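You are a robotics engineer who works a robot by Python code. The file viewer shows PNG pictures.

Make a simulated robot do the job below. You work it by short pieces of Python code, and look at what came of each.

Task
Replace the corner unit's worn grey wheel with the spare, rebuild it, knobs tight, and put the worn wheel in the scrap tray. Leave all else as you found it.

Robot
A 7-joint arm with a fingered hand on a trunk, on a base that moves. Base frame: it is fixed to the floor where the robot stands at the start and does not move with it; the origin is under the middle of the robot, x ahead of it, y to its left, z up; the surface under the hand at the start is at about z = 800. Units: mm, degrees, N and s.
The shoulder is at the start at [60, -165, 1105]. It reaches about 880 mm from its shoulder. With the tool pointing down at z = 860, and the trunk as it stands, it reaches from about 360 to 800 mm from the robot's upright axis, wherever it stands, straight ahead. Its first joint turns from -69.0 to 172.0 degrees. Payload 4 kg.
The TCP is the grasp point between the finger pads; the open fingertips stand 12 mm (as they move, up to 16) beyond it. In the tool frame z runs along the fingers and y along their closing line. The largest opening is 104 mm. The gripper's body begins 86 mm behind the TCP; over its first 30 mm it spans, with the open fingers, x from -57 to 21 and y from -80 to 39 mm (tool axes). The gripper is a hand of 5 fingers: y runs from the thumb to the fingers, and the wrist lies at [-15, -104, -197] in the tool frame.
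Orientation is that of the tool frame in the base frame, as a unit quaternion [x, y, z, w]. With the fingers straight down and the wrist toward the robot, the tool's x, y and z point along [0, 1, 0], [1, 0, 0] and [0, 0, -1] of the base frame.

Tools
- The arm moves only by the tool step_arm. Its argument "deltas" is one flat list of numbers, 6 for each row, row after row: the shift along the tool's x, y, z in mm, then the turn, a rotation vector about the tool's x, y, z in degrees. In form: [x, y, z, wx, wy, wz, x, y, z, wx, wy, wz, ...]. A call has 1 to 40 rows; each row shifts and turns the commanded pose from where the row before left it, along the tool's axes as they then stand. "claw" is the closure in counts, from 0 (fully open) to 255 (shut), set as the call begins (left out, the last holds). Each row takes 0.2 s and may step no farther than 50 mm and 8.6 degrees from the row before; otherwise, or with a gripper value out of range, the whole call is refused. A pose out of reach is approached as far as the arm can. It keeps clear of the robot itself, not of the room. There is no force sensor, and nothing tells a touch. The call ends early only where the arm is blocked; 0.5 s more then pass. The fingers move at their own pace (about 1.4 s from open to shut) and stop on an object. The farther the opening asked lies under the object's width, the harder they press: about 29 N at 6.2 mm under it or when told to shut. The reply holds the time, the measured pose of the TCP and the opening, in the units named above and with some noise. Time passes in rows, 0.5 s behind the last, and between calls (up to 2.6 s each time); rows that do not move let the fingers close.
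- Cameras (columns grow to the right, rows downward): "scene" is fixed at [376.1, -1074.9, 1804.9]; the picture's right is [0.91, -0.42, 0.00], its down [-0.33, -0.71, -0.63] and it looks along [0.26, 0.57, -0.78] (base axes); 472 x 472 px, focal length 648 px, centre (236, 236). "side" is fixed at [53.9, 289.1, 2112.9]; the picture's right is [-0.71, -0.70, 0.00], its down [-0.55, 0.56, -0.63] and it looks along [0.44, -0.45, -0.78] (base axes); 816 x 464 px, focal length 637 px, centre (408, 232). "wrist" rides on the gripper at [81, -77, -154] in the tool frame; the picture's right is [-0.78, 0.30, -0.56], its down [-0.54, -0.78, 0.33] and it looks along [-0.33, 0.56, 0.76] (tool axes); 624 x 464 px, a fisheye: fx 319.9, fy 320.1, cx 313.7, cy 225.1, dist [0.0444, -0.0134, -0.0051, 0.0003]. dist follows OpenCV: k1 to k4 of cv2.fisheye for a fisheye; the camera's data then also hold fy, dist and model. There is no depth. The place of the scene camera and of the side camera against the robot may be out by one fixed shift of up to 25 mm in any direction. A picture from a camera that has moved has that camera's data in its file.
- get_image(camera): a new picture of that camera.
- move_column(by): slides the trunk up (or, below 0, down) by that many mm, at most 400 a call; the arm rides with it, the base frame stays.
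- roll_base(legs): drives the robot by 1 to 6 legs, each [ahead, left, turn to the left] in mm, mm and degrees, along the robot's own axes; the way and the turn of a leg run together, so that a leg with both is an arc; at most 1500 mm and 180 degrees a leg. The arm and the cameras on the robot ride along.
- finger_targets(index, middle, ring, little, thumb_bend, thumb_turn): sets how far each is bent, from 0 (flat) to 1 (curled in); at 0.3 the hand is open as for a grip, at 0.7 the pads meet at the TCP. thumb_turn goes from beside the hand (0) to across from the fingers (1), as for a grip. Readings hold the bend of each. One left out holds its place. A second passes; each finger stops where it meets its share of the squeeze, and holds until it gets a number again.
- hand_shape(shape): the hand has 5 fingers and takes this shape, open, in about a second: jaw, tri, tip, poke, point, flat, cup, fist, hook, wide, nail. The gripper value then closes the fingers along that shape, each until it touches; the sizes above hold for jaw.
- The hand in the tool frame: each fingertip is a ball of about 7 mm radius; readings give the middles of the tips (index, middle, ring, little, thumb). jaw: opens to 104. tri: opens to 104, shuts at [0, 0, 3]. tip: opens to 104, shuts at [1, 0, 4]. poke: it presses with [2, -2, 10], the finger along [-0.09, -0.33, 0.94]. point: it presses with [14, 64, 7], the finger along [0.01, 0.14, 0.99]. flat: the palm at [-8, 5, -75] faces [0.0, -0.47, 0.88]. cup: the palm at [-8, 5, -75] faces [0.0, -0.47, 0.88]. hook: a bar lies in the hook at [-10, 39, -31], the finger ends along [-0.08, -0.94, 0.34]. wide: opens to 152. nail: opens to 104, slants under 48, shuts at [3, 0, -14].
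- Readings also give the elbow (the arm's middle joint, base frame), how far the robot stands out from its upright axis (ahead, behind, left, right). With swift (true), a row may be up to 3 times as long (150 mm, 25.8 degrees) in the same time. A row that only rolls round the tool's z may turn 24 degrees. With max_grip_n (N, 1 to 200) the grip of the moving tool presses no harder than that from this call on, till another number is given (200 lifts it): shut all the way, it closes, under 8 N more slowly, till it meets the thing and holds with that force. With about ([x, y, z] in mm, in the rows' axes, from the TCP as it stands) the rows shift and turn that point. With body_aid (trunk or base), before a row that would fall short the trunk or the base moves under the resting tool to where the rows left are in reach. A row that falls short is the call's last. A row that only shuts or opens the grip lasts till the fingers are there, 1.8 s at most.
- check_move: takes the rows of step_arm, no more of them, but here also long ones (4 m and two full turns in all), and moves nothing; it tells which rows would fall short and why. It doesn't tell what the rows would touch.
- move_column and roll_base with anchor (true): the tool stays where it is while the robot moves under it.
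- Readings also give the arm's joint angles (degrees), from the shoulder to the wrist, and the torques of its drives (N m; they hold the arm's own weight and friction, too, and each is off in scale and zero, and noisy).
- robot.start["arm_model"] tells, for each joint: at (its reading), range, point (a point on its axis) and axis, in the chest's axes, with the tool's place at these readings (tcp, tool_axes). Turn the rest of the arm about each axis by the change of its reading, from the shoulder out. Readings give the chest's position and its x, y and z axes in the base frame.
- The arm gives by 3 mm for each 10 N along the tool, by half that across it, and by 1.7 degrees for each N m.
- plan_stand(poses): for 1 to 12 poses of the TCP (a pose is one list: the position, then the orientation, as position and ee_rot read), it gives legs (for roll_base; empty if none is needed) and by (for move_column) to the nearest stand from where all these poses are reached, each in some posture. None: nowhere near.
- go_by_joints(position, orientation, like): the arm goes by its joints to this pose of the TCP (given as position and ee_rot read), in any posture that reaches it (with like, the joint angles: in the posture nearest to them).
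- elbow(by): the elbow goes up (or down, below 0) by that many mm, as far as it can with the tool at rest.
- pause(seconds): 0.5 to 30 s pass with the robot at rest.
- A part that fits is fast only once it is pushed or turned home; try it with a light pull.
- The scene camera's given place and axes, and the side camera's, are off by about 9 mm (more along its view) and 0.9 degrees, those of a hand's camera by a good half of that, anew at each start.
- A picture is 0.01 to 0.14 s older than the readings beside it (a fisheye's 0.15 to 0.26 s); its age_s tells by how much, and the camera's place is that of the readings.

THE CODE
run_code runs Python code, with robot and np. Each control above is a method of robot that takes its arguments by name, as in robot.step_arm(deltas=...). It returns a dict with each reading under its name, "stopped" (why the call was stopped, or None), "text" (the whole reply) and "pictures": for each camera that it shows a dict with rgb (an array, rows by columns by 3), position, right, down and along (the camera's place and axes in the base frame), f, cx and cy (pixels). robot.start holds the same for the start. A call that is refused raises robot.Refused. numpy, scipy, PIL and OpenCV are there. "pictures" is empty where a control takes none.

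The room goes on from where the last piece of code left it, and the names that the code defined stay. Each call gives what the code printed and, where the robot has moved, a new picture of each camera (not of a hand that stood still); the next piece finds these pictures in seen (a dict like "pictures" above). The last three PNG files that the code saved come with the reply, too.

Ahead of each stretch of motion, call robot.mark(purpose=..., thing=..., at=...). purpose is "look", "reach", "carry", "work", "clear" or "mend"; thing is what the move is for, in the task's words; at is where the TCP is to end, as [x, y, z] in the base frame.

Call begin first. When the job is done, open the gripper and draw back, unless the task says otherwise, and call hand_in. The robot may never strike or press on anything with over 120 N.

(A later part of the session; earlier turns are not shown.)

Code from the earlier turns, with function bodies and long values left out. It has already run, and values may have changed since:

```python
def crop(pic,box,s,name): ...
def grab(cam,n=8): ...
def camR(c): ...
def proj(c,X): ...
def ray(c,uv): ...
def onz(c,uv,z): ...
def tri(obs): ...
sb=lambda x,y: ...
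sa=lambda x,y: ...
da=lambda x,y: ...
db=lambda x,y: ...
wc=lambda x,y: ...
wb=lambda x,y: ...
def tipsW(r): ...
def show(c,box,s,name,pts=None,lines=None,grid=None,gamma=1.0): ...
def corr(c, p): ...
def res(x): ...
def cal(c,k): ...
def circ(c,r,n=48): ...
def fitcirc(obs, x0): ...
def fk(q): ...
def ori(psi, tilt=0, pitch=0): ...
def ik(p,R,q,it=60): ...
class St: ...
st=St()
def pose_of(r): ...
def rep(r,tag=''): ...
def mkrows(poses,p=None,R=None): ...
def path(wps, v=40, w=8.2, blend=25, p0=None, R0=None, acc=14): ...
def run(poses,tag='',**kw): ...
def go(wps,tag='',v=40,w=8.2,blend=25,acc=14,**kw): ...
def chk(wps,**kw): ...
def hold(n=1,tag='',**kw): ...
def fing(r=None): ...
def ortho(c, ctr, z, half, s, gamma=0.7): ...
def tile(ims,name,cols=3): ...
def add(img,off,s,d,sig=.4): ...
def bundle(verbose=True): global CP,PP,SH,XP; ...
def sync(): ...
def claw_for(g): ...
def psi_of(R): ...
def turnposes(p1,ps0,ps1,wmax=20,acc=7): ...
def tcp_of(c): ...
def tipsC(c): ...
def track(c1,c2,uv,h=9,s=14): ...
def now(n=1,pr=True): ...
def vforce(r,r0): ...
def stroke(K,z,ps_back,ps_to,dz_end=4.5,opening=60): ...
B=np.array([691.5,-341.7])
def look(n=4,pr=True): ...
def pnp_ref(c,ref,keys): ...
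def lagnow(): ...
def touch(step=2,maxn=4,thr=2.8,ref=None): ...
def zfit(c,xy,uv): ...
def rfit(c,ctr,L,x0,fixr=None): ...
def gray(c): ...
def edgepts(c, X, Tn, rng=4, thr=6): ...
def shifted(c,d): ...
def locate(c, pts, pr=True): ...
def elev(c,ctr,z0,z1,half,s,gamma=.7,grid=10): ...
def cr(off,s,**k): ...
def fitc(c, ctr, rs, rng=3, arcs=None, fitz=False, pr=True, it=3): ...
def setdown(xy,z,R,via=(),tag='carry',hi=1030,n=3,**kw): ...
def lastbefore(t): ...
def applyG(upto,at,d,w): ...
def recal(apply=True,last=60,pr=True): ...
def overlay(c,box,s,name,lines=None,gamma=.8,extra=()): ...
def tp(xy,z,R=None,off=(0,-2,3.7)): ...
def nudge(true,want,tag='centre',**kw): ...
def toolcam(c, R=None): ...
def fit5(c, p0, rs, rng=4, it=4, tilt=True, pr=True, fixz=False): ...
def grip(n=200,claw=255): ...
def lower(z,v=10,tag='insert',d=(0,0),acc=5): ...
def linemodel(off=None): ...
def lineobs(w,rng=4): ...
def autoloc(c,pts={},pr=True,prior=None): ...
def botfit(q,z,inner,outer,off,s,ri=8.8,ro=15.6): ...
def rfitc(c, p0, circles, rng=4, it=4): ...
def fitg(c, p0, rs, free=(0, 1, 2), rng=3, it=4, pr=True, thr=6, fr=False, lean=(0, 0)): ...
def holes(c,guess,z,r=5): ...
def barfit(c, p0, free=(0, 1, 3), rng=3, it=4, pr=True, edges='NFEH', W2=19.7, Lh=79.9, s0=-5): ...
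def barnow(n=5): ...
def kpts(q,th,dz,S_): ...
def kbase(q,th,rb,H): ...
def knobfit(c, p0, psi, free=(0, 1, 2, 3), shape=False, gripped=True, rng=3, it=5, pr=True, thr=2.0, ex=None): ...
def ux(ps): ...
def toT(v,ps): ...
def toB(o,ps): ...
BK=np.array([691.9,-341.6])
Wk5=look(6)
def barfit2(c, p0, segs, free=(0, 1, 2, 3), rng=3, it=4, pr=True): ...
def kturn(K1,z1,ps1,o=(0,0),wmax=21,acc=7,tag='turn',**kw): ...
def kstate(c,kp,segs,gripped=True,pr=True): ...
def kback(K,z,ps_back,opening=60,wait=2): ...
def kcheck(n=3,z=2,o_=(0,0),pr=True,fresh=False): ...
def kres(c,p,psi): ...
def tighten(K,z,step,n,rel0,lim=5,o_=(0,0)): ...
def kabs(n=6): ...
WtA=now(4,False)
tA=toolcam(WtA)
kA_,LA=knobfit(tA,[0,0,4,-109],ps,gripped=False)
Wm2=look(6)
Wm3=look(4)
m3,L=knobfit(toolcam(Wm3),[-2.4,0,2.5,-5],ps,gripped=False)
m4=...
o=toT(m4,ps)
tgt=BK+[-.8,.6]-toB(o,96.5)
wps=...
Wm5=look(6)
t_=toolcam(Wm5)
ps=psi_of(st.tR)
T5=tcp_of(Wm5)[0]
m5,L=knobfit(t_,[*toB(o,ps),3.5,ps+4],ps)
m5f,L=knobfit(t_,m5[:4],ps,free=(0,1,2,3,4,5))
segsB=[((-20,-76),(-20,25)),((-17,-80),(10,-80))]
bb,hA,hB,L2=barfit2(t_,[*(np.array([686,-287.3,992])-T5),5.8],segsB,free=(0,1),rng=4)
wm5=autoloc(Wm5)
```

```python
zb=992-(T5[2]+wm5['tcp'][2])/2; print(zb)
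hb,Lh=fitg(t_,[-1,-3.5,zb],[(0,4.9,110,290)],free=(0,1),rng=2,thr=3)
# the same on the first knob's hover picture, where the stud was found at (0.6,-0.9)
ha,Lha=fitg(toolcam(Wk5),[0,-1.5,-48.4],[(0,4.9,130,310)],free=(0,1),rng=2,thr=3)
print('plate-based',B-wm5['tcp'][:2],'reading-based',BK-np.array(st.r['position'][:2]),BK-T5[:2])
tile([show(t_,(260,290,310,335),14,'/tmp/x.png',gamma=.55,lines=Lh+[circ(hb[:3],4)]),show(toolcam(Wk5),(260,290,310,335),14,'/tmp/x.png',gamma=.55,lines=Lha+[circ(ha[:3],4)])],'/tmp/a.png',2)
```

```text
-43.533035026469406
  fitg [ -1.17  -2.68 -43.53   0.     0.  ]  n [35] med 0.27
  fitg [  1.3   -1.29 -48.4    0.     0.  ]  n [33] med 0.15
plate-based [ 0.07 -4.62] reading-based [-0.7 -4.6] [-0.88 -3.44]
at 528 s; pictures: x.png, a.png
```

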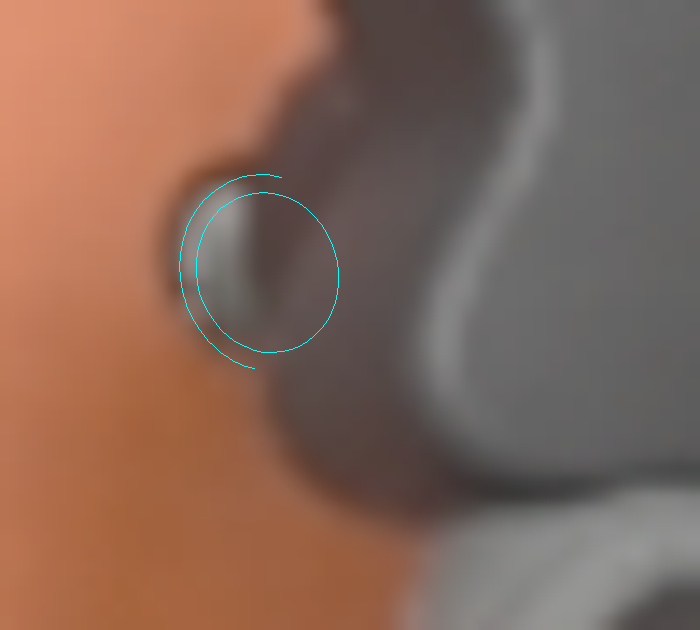

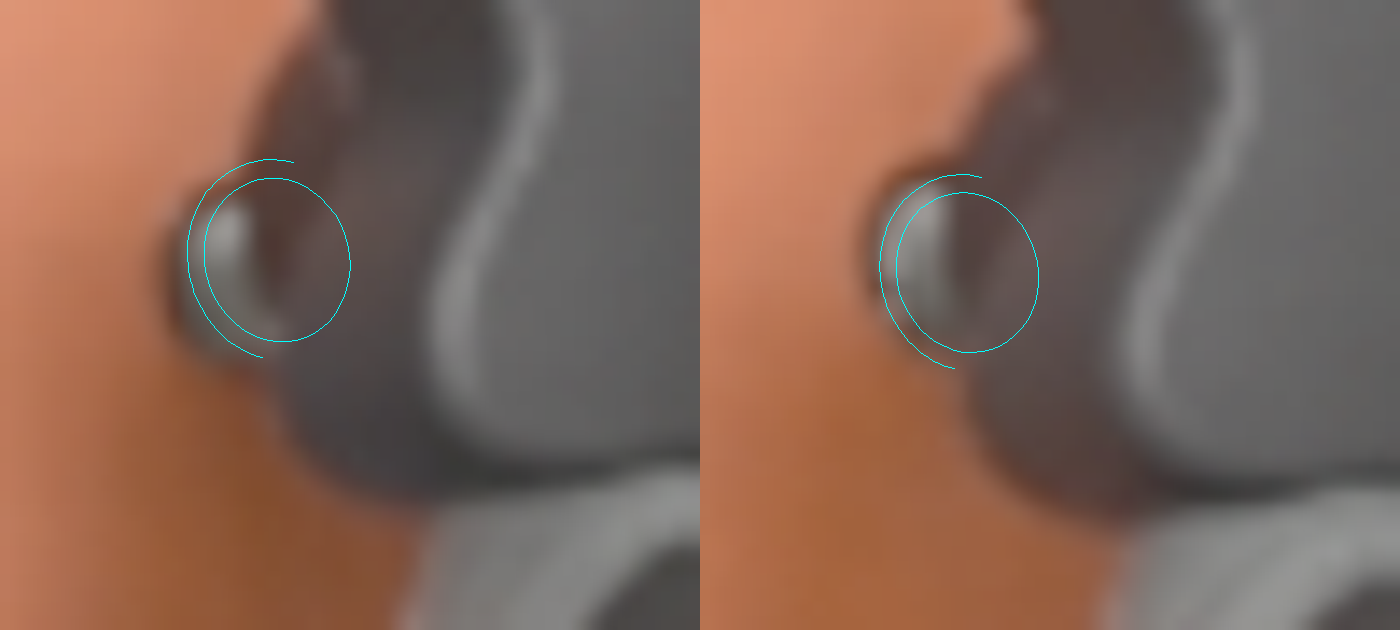

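```python
sa_=np.ravel(onz(toolcam(Wk5),np.array([260+255/14,290+252/14]),-48.4)); sb_=np.ravel(onz(t_,np.array([260+269/14,290+270/14]),zb)); print(sa_,sb_)
stud=(sb_[:2]+np.array([-0.5,-4.2]))/2; base=m5[:2]+[.2,0]; d=stud-base; print(stud,d)
ref0=st.r
r=go([(st.p+[*d,-2],st.R,3),(st.p+[*d,-8.5],st.R,2.4)],'insert',acc=4,blend=1); print('  f',vforce(r,ref0)[1])
Wm6=look(6); t6=toolcam(Wm6); ps=psi_of(st.tR); T6=tcp_of(Wm6)[0]
m6,L=knobfit(t6,m5[:4],ps); m6f,L=knobfit(t6,m6[:4],ps,free=(0,1,2,3,4,5))
print(vforce(st.r,ref0)[1],'base z',T6[2]+m6[2]-29)
tile([show(t_,(230,230,380,360),5,'/tmp/x.png',gamma=.55),show(t6,(230,230,380,360),5,'/tmp/x.png',gamma=.55,lines=L)],'/tmp/a.png',2)
```

```text
[  0.09  -1.19 -48.4 ] [ -1.34  -3.39 -43.53]
[-0.92 -3.79] [-1.57 -2.54]
insert t=529.0 pos=[ 691.  -340.9 1029.8] err=[0.89 0.43 4.8 ] rerr=[0.11 0.12 0.15] gap=29.5 stop=None
  f [-0.19 -0.92 -4.2 ]
  look read-cmd [1.09 0.43 4.8 ] cam-cmd [0.18 0.21 4.89] rot [ 0.07 -0.08  0.19]
  knob [  0.07  -1.52   2.2  100.     0.     0.  ]  rel 3.3 n [46, 21] med 0.14 | base [  0.07  -1.52 -26.8 ]
  knob [ 0.25 -0.87  1.   98.91 -0.37 -2.91]  rel 2.2 n [47, 22] med 0.1 | base [  1.72  -1.06 -27.96]
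[ 0.03 -1.32 -4.42] base z 1003.0941173079748
at 530 s; pictures: scene, wrist, side, x.png, a.png
```

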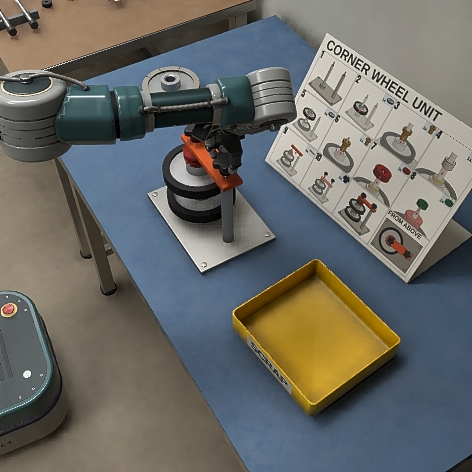

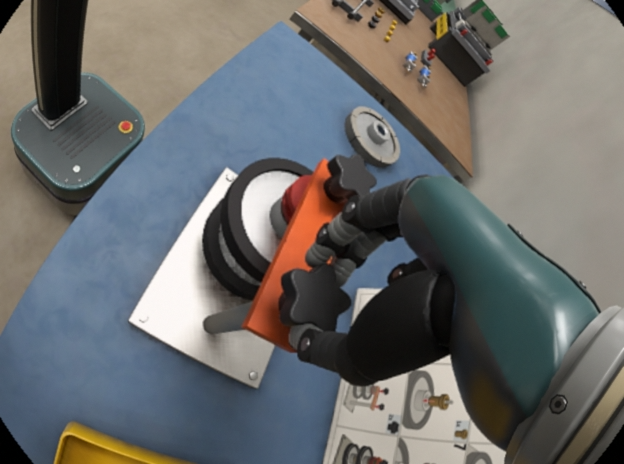

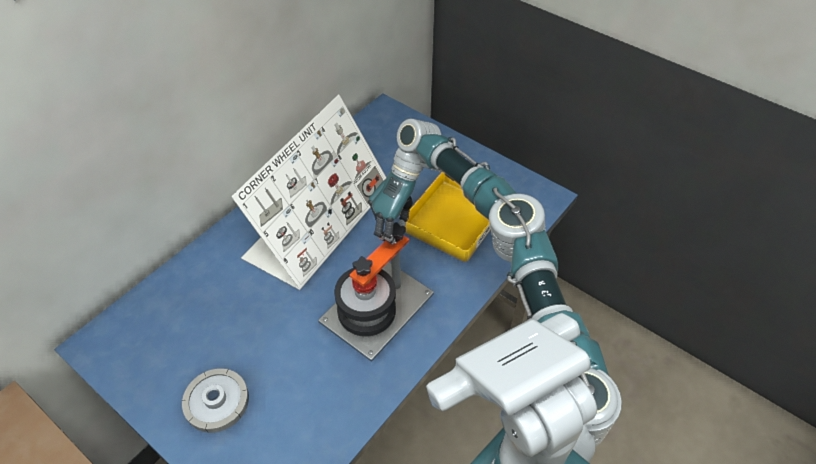

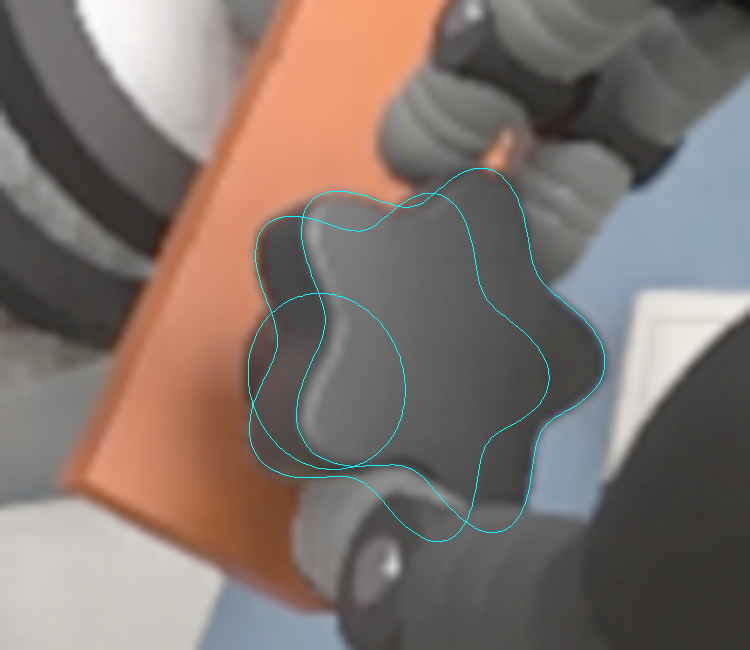

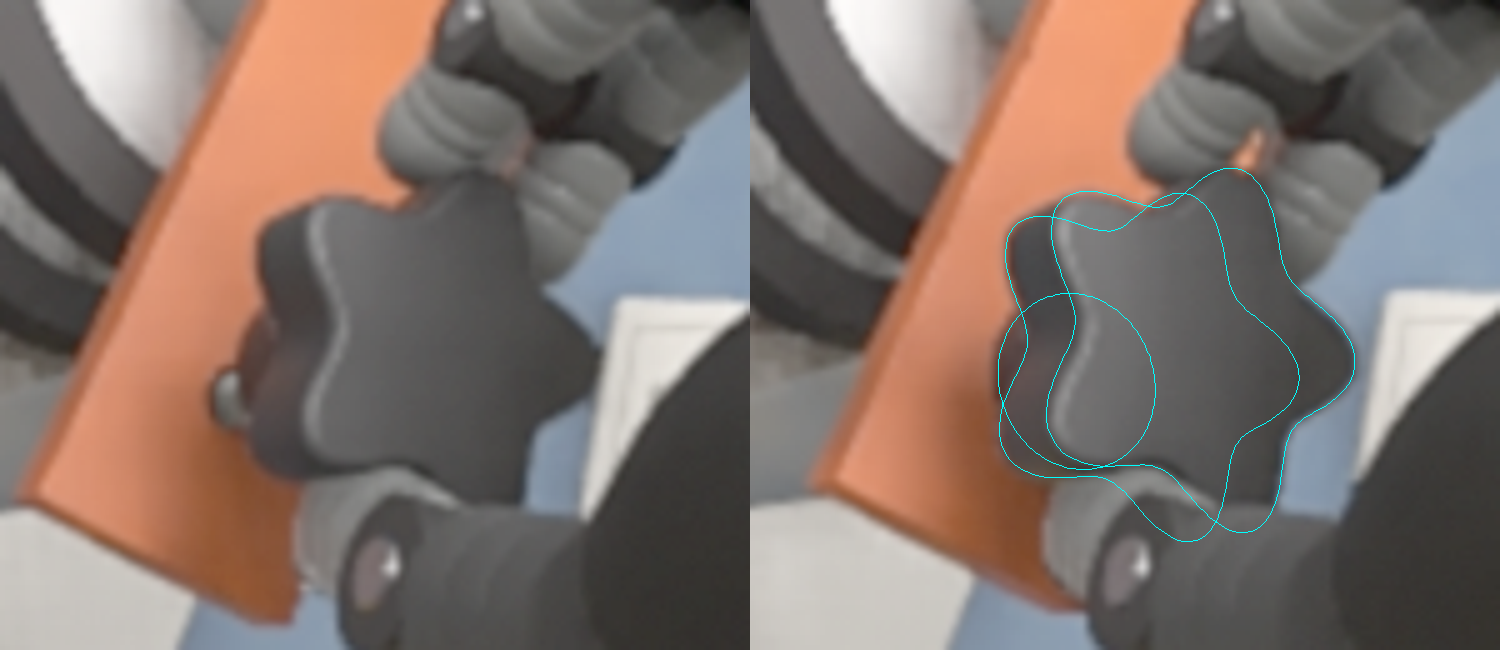

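```python
segsB=[((-20,-76),(-20,25)),((-17,-80),(8,-80))]
def barB(t,z,x0):
    # the end's top edge is weak; fit its lower (silhouette) edge 9 mm down, and the long top edge
    b1,hA,hB,L=barfit2(t,[*x0,z,5.8],segsB[:1],free=(0,),rng=3,pr=False)
    b2,hA,hB2,L2=barfit2(t,[*b1[:2],z-9,5.8],segsB[1:],free=(1,),rng=4,pr=False)
    b1,hA,hB,L=barfit2(t,[*b2[:2],z,5.8],segsB[:1],free=(0,),rng=2,pr=False)
    print('  hole B',hB); return hB,L+L2
h5,L5=barB(t_,zb,(-7,51)); h6,L6=barB(t6,-38.1,(-5,54))
print('shift',h6-h5,'stud now',sb_[:2]+(h6-h5)[:2],'base',m6[:2])
# knob A's place in both pictures as a second measure
def kA(t,z,x0):
    k_,L=knobfit(t,[*x0,z,-108],0,free=(0,1),gripped=False,rng=4,ex=lambda rel:(rel<-60)&(rel>-150)|(rel>150)|(rel<-150)); return k_,L
a5,La5=kA(t_,zb+28.5,h5[:2]+[-11,109.4]); a6,La6=kA(t6,-38.1+28.5,h6[:2]+[-11,109.4]); print('shift by knob A',a6[:2]-a5[:2])
wm6=autoloc(Wm6); print('shift by plate',wm5['tcp']-wm6['tcp'])
tile([show(t_,(220,140,390,370),4,'/tmp/x.png',gamma=.55,lines=L5+La5[:1]),show(t6,(220,140,390,370),4,'/tmp/x.png',gamma=.55,lines=L6+La6[:1])],'/tmp/a.png',2)
```

```text
hole B [ -2.09  -4.11 -43.53]
  hole B [  0.57  -0.36 -38.1 ]
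shift [2.66 3.75 5.43] stud now [1.32 0.36] base [ 0.07 -1.52]
  knob [ -11.68  105.97  -15.03 -108.      0.      0.  ]  rel -36.0 n [86, 13] med 0.19 | base [-11.68 105.97 -44.03]
  knob [  -9.08  111.19   -9.6  -108.      0.      0.  ]  rel -36.0 n [79, 8] med 0.45 | base [ -9.08 111.19 -38.6 ]
shift by knob A [2.6  5.22]
  autoloc shift [-1.39  0.42 -1.54] tcp [ 688.9  -340.69 1028.36] sd [0.15 0.67 0.43] [(0, 3), (1, 8), (3, 24), (4, 15)] med 0.15
shift by plate [2.54 3.62 6.51]
at 530 s; pictures: x.png, a.png
```

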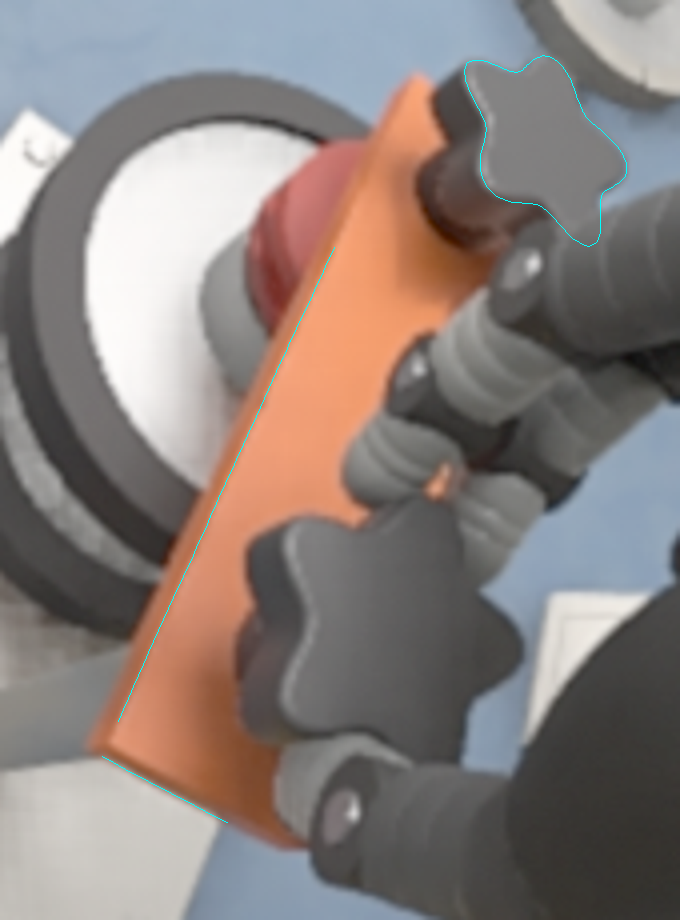

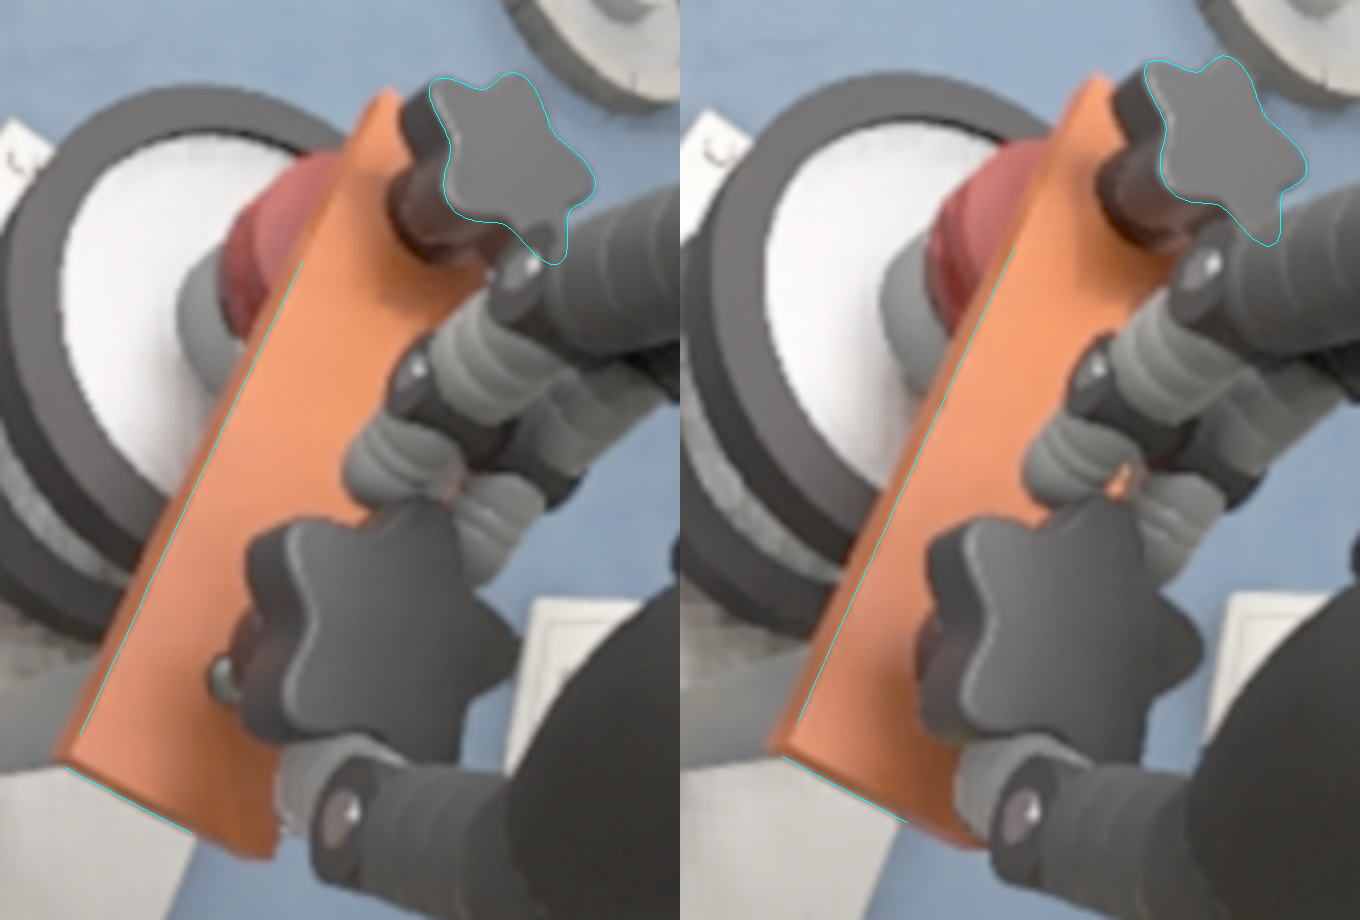

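```python
robot.mark(purpose='mend',thing='knob',at=[691.6,-339.3,1024])
p_=st.p.copy()
r=run([(p_+[.7,1.0,2.5],st.R),(p_+[1.4,1.9,3],st.R),(p_+[1.4,1.9,2],st.R),(p_+[1.4,1.9,.3],st.R),(p_+[1.4,1.9,-1],st.R)],'insert'); print('  f',vforce(r,ref0)[1])
Wm7=look(6); t7=toolcam(Wm7); ps=psi_of(st.tR); T7=tcp_of(Wm7)[0]
m7,L=knobfit(t7,m6[:4],ps); m7f,L=knobfit(t7,m7[:4],ps,free=(0,1,2,3,4,5))
print(vforce(st.r,ref0)[1],'base z',T7[2]+m7[2]-29)
h7,L7=barB(t7,-38.1+(T6[2]-T7[2]),(-6,52.5)); wm7=autoloc(Wm7); print('shift by plate',wm6['tcp']-wm7['tcp'])
tile([show(t6,(230,230,380,360),5,'/tmp/x.png',gamma=.55),show(t7,(230,230,380,360),5,'/tmp/x.png',gamma=.55,lines=L+L7)],'/tmp/a.png',2)
```

```text
insert t=530.9 pos=[ 692.6 -340.2 1025.6] err=[ 1.09 -0.77  1.6 ] rerr=[0.11 0.12 0.27] gap=29.0 stop=None
  f [-0.24 -1.47 -0.1 ]
  look read-cmd [ 0.99 -0.87  1.5 ] cam-cmd [ 1.65 -2.01  2.7 ] rot [-0.14  0.07  0.22]
  knob [ 0.34 -1.26  1.28 99.74  0.    0.  ]  rel 3.0 n [46, 22] med 0.13 | base [  0.34  -1.26 -27.72]
  knob [ 0.46 -0.75  0.42 98.88 -0.84 -2.1 ]  rel 2.2 n [47, 22] med 0.09 | base [  1.52  -1.17 -28.56]
[-0.13 -1.62  0.32] base z 998.9809554952335
  hole B [ -1.21  -2.06 -34.91]
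  autoloc shift [-2.3   2.77 -1.6 ] tcp [ 690.86 -338.66 1025.11] sd [0.16 0.77 0.47] [(0, 3), (1, 8), (3, 22), (4, 13)] med 0.16
shift by plate [-1.96 -2.03  3.25]
at 531 s; pictures: scene, wrist, side, x.png, a.png
```

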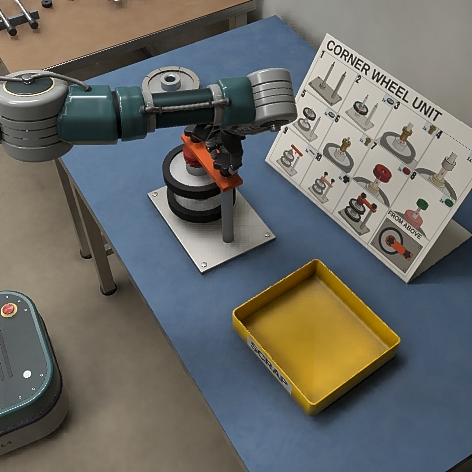

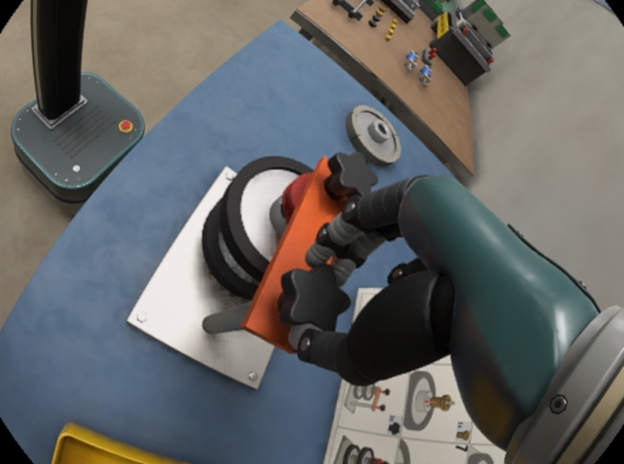

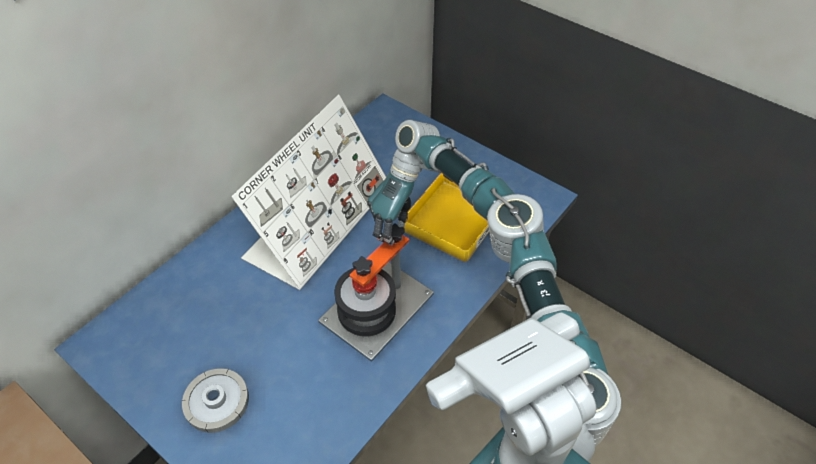

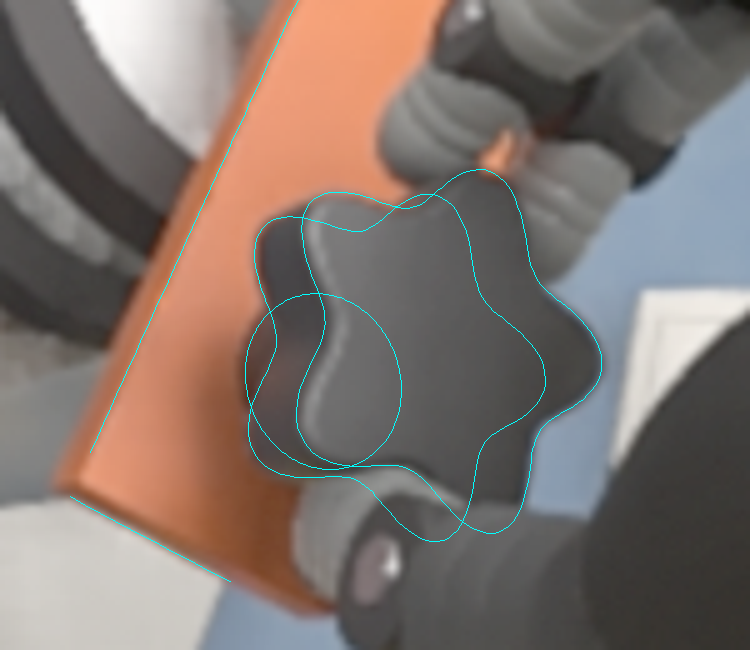

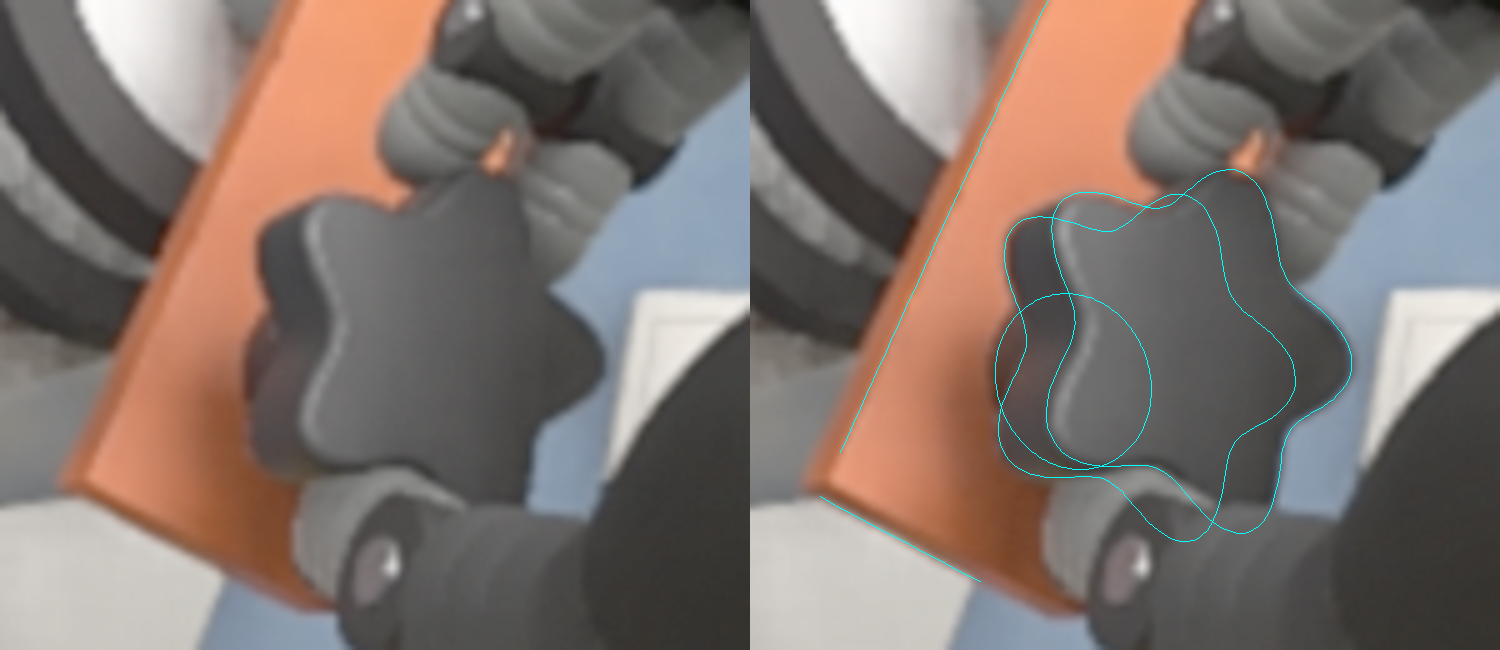

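```python
robot.mark(purpose='work',thing='knob',at=[*map(float,BK),1017])
ref1=st.r
r=run([(st.p+[0,0,-1.5],st.R),(st.p+[0,0,-3.2],st.R),(st.p+[0,0,-4.5],st.R)],'touch'); f=vforce(r,ref1)[1]; print('  f',f)
o=toT(m7,ps); print(o); st.psi=psi_of(st.R)
rows=mkrows([(np.r_[BK,1018.2],ori(st.psi-i*21.6)) for i in range(1,11)]); print(robot.check_move(deltas=[round(float(a),4) for a in np.ravel(rows)])['text'][:200])
if f[2]>-7:
    r=kturn(BK,1018.0,-119.5,o=o,wmax=16,acc=6); fing()
    rel,k_,Wm8,t8,L8=kcheck(4,z=1.5,o_=o,fresh=True); ref=st.r; z8=st.t[2]
    r=run([(st.p+[0,0,2],st.R),(st.p+[0,0,4.5],st.R)],'pull')
    rel,k_,Wm9,t9,L9=kcheck(4,z=1.5,o_=o,fresh=True); print('f',vforce(st.r,ref)[1],'rose',st.r['position'][2]-ref['position'][2],st.t[2]-z8)
    tile([show(t8,(200,190,380,400),4,'/tmp/x.png',gamma=.55,lines=L8[:1]),show(t9,(200,190,380,400),4,'/tmp/x.png',gamma=.55,lines=L9[:1])],'/tmp/a.png',2)
```

```text
touch t=532.3 pos=[ 692.5 -339.1 1022.1] err=[0.99 0.33 2.6 ] rerr=[0.11 0.12 0.15] gap=28.8 stop=None
  f [ 0.07  0.77 -3.24]
[-0.19 -1.29]
every row is in reach
fingertips at the last pose, as now bent (base frame): [[689.0, -365.0, 1015.0], [676.0, -353.0, 1015.0], [673.0, -324.0, 1085.0], [663.0, -318.0, 1089.0], [704.0, -320.0, 1016.0
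turn t=535.9 pos=[ 690.9 -343.2 1020.6] err=[-0.53 -0.38  2.6 ] rerr=[-0.47  0.01  0.54] gap=29.9 stop=None
 bend [0.57, 0.61, 1.0, 1.0, 0.57, 1.0] tips [[8.8, 23.0, 3.3], [-9.7, 19.9, 4.1], [-25.2, -4.8, -65.7], [-36.8, -4.9, -69.7], [0.5, -24.0, 2.9]] tq [17.26, -1.33, 4.46, -1.43, -0.06, 0.21, -0.13] q [97.7, 32.6, -115.0, 56.7, 83.0, -105.2, 139.5]
  knob in hand [ 0.6 -1.7] top 3.2 rel 2.8 hand -119.1 abs top 1024.1 fit 0.24
pull t=537.1 pos=[ 689.8 -342.  1022.5] err=[-1.63  0.82  0.  ] rerr=[-0.3   0.2   0.43] gap=29.5 stop=None
  knob in hand [-0.3 -1.5] top 1.9 rel 3.0 hand -119.1 abs top 1024.9 fit 0.27
f [ 1.95 -0.85  8.21] rose 2.0 2.1621553845683366
at 538 s; pictures: scene, wrist, side, x.png, a.png
```

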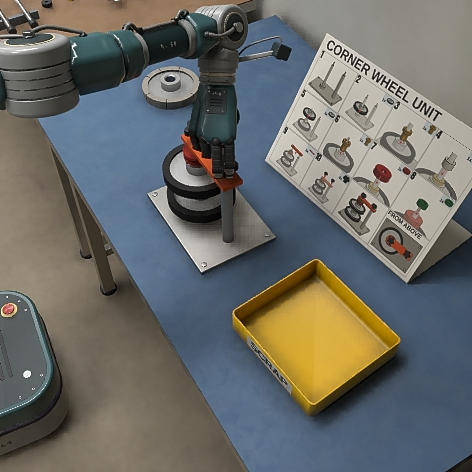

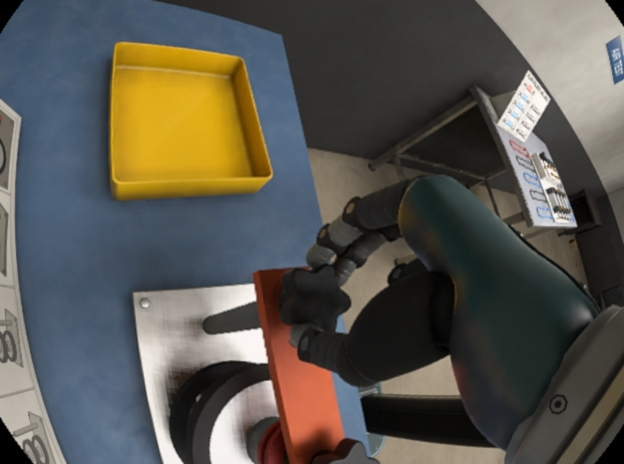

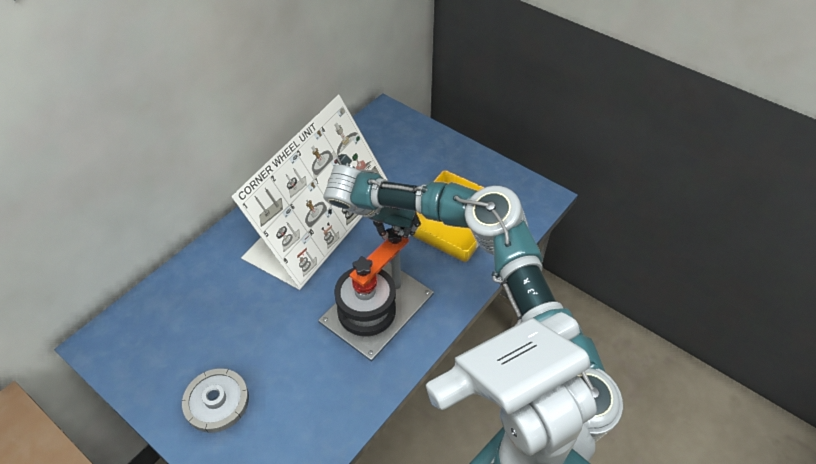

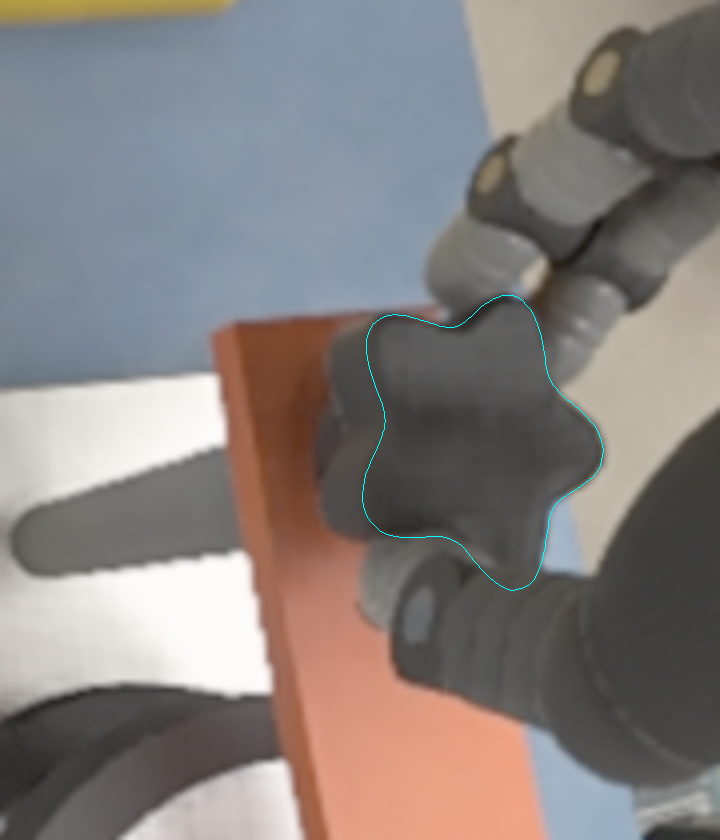

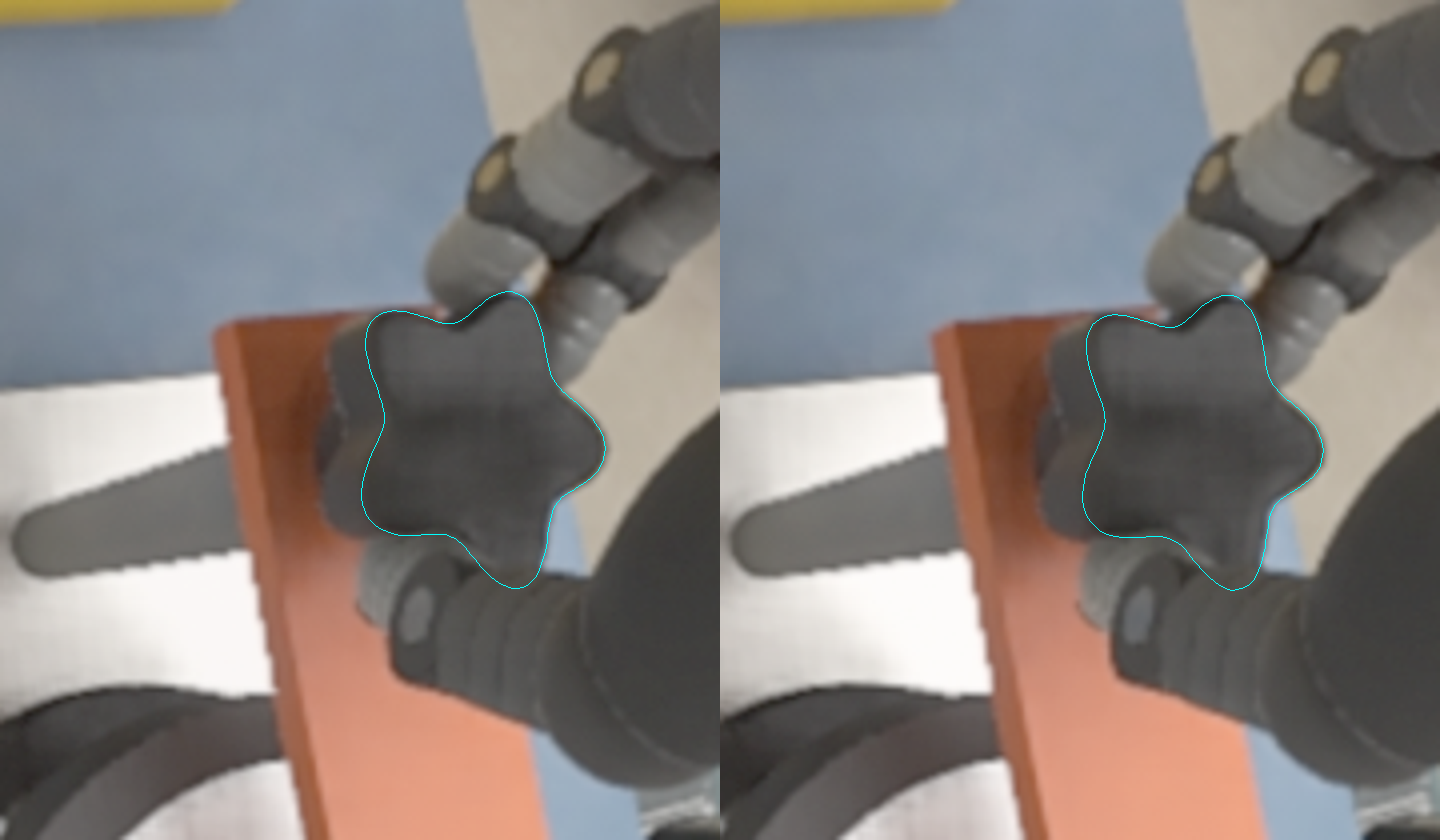

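```python
KB=psi_of(st.tR)+rel; TURN=99.7-KB; zc=1019.3; print(KB,TURN)
rows=mkrows([(np.r_[BK,zc],ori(st.psi+i*22.8)) for i in range(1,11)]); txt=robot.check_move(deltas=[round(float(a),4) for a in np.ravel(rows)])['text']; print(txt[:200])
ims=[]
if 'every row' in txt:
  for i in range(4):
    kback(BK,zc,min(KB+216+1.5,106))
    rel0,*_=kcheck()
    r=hold(1,'grip',claw=255,max_grip_n=14); fing()
    r=kturn(BK,zc-.75,-121,wmax=21,acc=7); zc-=.75
    rel,k_,c,t_,L=kcheck(); ims.append(show(t_,(250,230,380,360),3.5,'/tmp/x.png',gamma=.55,lines=L)); fing()
    Kn=psi_of(st.tR)+rel; TURN+=KB+216-Kn; KB=Kn; print('TURN',TURN)
    if abs(rel)>12 or r['stopped']: break
  tile(ims,'/tmp/a.png',4)
```

```text
-116.08706029893123 215.78706029893124
every row is in reach
fingertips at the last pose, as now bent (base frame): [[678.0, -322.0, 1016.0], [695.0, -319.0, 1016.0], [718.0, -338.0, 1086.0], [729.0, -334.0, 1090.0], [700.0, -364.0, 1017.0
back t=541.9 pos=[ 691.5 -342.1 1019.8] err=[-0.4 -0.5  0.5] rerr=[-0.13  0.1   0.29] gap=59.5 stop=None
  knob in hand [-0.9  2.4] top 2.5 rel -0.8 hand 101.7 abs top 1024.2 fit 0.13
grip t=543.7 pos=[ 691.5 -342.6 1019.3] err=[-0.4 -1.   0. ] rerr=[-0.13  0.1   0.18] gap=35.6 stop=None
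 bend [0.56, 0.57, 0.96, 0.97, 0.58, 1.0] tips [[8.2, 25.4, 3.1], [-9.0, 25.0, 2.9], [-24.8, -7.0, -57.5], [-36.7, -7.3, -63.6], [0.7, -22.4, 1.6]] tq [18.95, 0.66, 3.98, 0.75, 1.02, -0.31, -0.12] q [86.4, 36.5, -89.2, 24.5, 123.9, -101.0, -111.3]
turn t=547.1 pos=[ 691.8 -340.  1017.7] err=[-0.1   1.6  -0.85] rerr=[ 0.22 -0.06  0.15] gap=31.8 stop=None
  knob in hand [0.7 1.7] top 4.3 rel -0.1 hand -120.8 abs top 1025.4 fit 0.33
 bend [0.56, 0.58, 1.0, 1.0, 0.59, 1.0] tips [[8.5, 25.0, 3.3], [-10.3, 22.7, 3.2], [-24.5, -3.1, -65.3], [-37.1, -5.2, -70.6], [0.6, -20.1, 1.6]] tq [20.44, 0.9, 5.02, -0.32, -0.5, -0.86, -0.15] q [90.9, 33.7, -99.8, 55.4, 72.4, -111.5, 139.3]
TURN 436.571777519177
back t=552.5 pos=[ 692.9 -339.6 1018.5] err=[ 1.    2.   -0.05] rerr=[0.11 0.12 0.25] gap=59.9 stop=None
  knob in hand [-1.   0.8] top 3.5 rel -2.5 hand 96.8 abs top 1023.6 fit 0.12
grip t=554.4 pos=[ 692.7 -339.1 1018.2] err=[ 0.8   2.5  -0.35] rerr=[0.22 0.24 0.14] gap=31.2 stop=None
 bend [0.58, 0.58, 0.98, 1.0, 0.57, 1.0] tips [[8.8, 21.6, 3.3], [-8.3, 23.6, 4.5], [-24.6, -7.1, -60.1], [-36.2, -8.4, -66.9], [1.3, -22.7, 1.8]] tq [19.54, 2.44, 4.14, 0.75, 0.48, 0.1, -0.09] q [84.6, 39.4, -83.2, 29.5, 120.7, -98.3, -104.6]
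turn t=557.9 pos=[ 692.5 -341.5 1018.5] err=[0.6 0.1 0.7] rerr=[-0.14 -0.08  0.26] gap=29.7 stop=None
  knob in hand [0.1 0.1] top 4.4 rel 0.3 hand -120.7 abs top 1024.6 fit 0.24
 bend [0.58, 0.59, 1.0, 1.0, 0.58, 1.0] tips [[9.5, 21.7, 4.8], [-8.5, 22.1, 4.4], [-25.4, -3.9, -65.2], [-37.3, -4.4, -70.6], [1.2, -22.5, 3.7]] tq [19.15, -0.93, 5.47, 0.53, -0.15, -0.28, -0.09] q [87.4, 33.9, -93.1, 55.1, 66.7, -113.7, 138.2]
TURN 652.1280095681595
back t=562.6 pos=[ 692.  -339.6 1019.5] err=[0.1 2.  1.7] rerr=[0.34 0.02 0.5 ] gap=59.1 stop=None
  knob in hand [-0.3  0.7] top 2.8 rel -2.1 hand 97.4 abs top 1022.9 fit 0.12
grip t=564.5 pos=[ 692.7 -340.2 1017. ] err=[ 0.8  1.4 -0.8] rerr=[0.1  0.24 0.27] gap=30.8 stop=None
 bend [0.58, 0.58, 0.99, 0.99, 0.57, 1.0] tips [[8.7, 22.2, 3.7], [-8.5, 22.8, 3.6], [-25.1, -6.9, -60.8], [-35.8, -7.2, -66.1], [0.5, -22.6, 2.9]] tq [18.93, 2.91, 3.9, -0.05, 0.43, -0.1, -0.2] q [82.9, 38.8, -79.9, 28.6, 117.9, -98.8, -105.5]
turn t=568.0 pos=[ 691.4 -341.7 1017.5] err=[-0.5  -0.1   0.45] rerr=[-0.14 -0.08 -0.07] gap=31.0 stop=None
  knob in hand [ 0.3 -0.5] top 5.3 rel -0.5 hand -121.1 abs top 1023.5 fit 0.34
 bend [0.59, 0.6, 1.0, 1.0, 0.57, 1.0] tips [[9.7, 20.3, 2.4], [-9.6, 21.0, 2.5], [-25.0, -4.3, -66.2], [-36.8, -4.7, -71.1], [0.7, -22.6, 1.8]] tq [19.29, -0.34, 5.95, 0.62, -0.12, -0.28, -0.2] q [88.3, 33.9, -94.4, 55.1, 67.9, -113.6, 138.5]
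TURN 869.2954804560231
back t=572.5 pos=[ 692.7 -341.1 1016. ] err=[ 0.8   0.5  -1.05] rerr=[0.11 0.12 0.4 ] gap=58.5 stop=None
  knob in hand [ 0.4 -0.3] top 3.7 rel -1.8 hand 96.3 abs top 1021.1 fit 0.25
grip t=574.4 pos=[ 692.9 -340.7 1016. ] err=[ 1.    0.9  -1.05] rerr=[-0.13  0.34  0.17] gap=30.1 stop=None
 bend [0.58, 0.59, 0.99, 1.0, 0.58, 1.0] tips [[9.7, 22.2, 3.8], [-8.9, 21.1, 3.8], [-24.4, -6.9, -60.8], [-36.3, -7.6, -67.6], [1.1, -22.4, 3.5]] tq [19.58, 2.08, 3.89, 0.32, 0.37, 0.15, -0.23] q [83.2, 39.4, -79.0, 30.0, 117.2, -98.5, -103.5]
turn t=577.9 pos=[ 690.3 -341.8 1015.3] err=[-1.6 -0.2 -1. ] rerr=[0.   0.   0.15] gap=30.1 stop=None
  knob in hand [ 0.6 -0.9] top 5.7 rel 0.9 hand -120.7 abs top 1021.6 fit 0.24
 bend [0.59, 0.6, 1.0, 1.0, 0.57, 1.0] tips [[9.0, 20.4, 4.3], [-8.2, 20.4, 3.1], [-25.3, -4.1, -65.0], [-37.1, -4.8, -69.7], [0.3, -22.4, 2.2]] tq [19.0, -1.27, 6.01, 0.55, -0.16, -0.18, -0.2] q [87.8, 34.1, -93.4, 55.4, 67.1, -113.8, 138.2]
TURN 1083.4658120286022
at 578 s; pictures: scene, wrist, side, x.png, a.png
```

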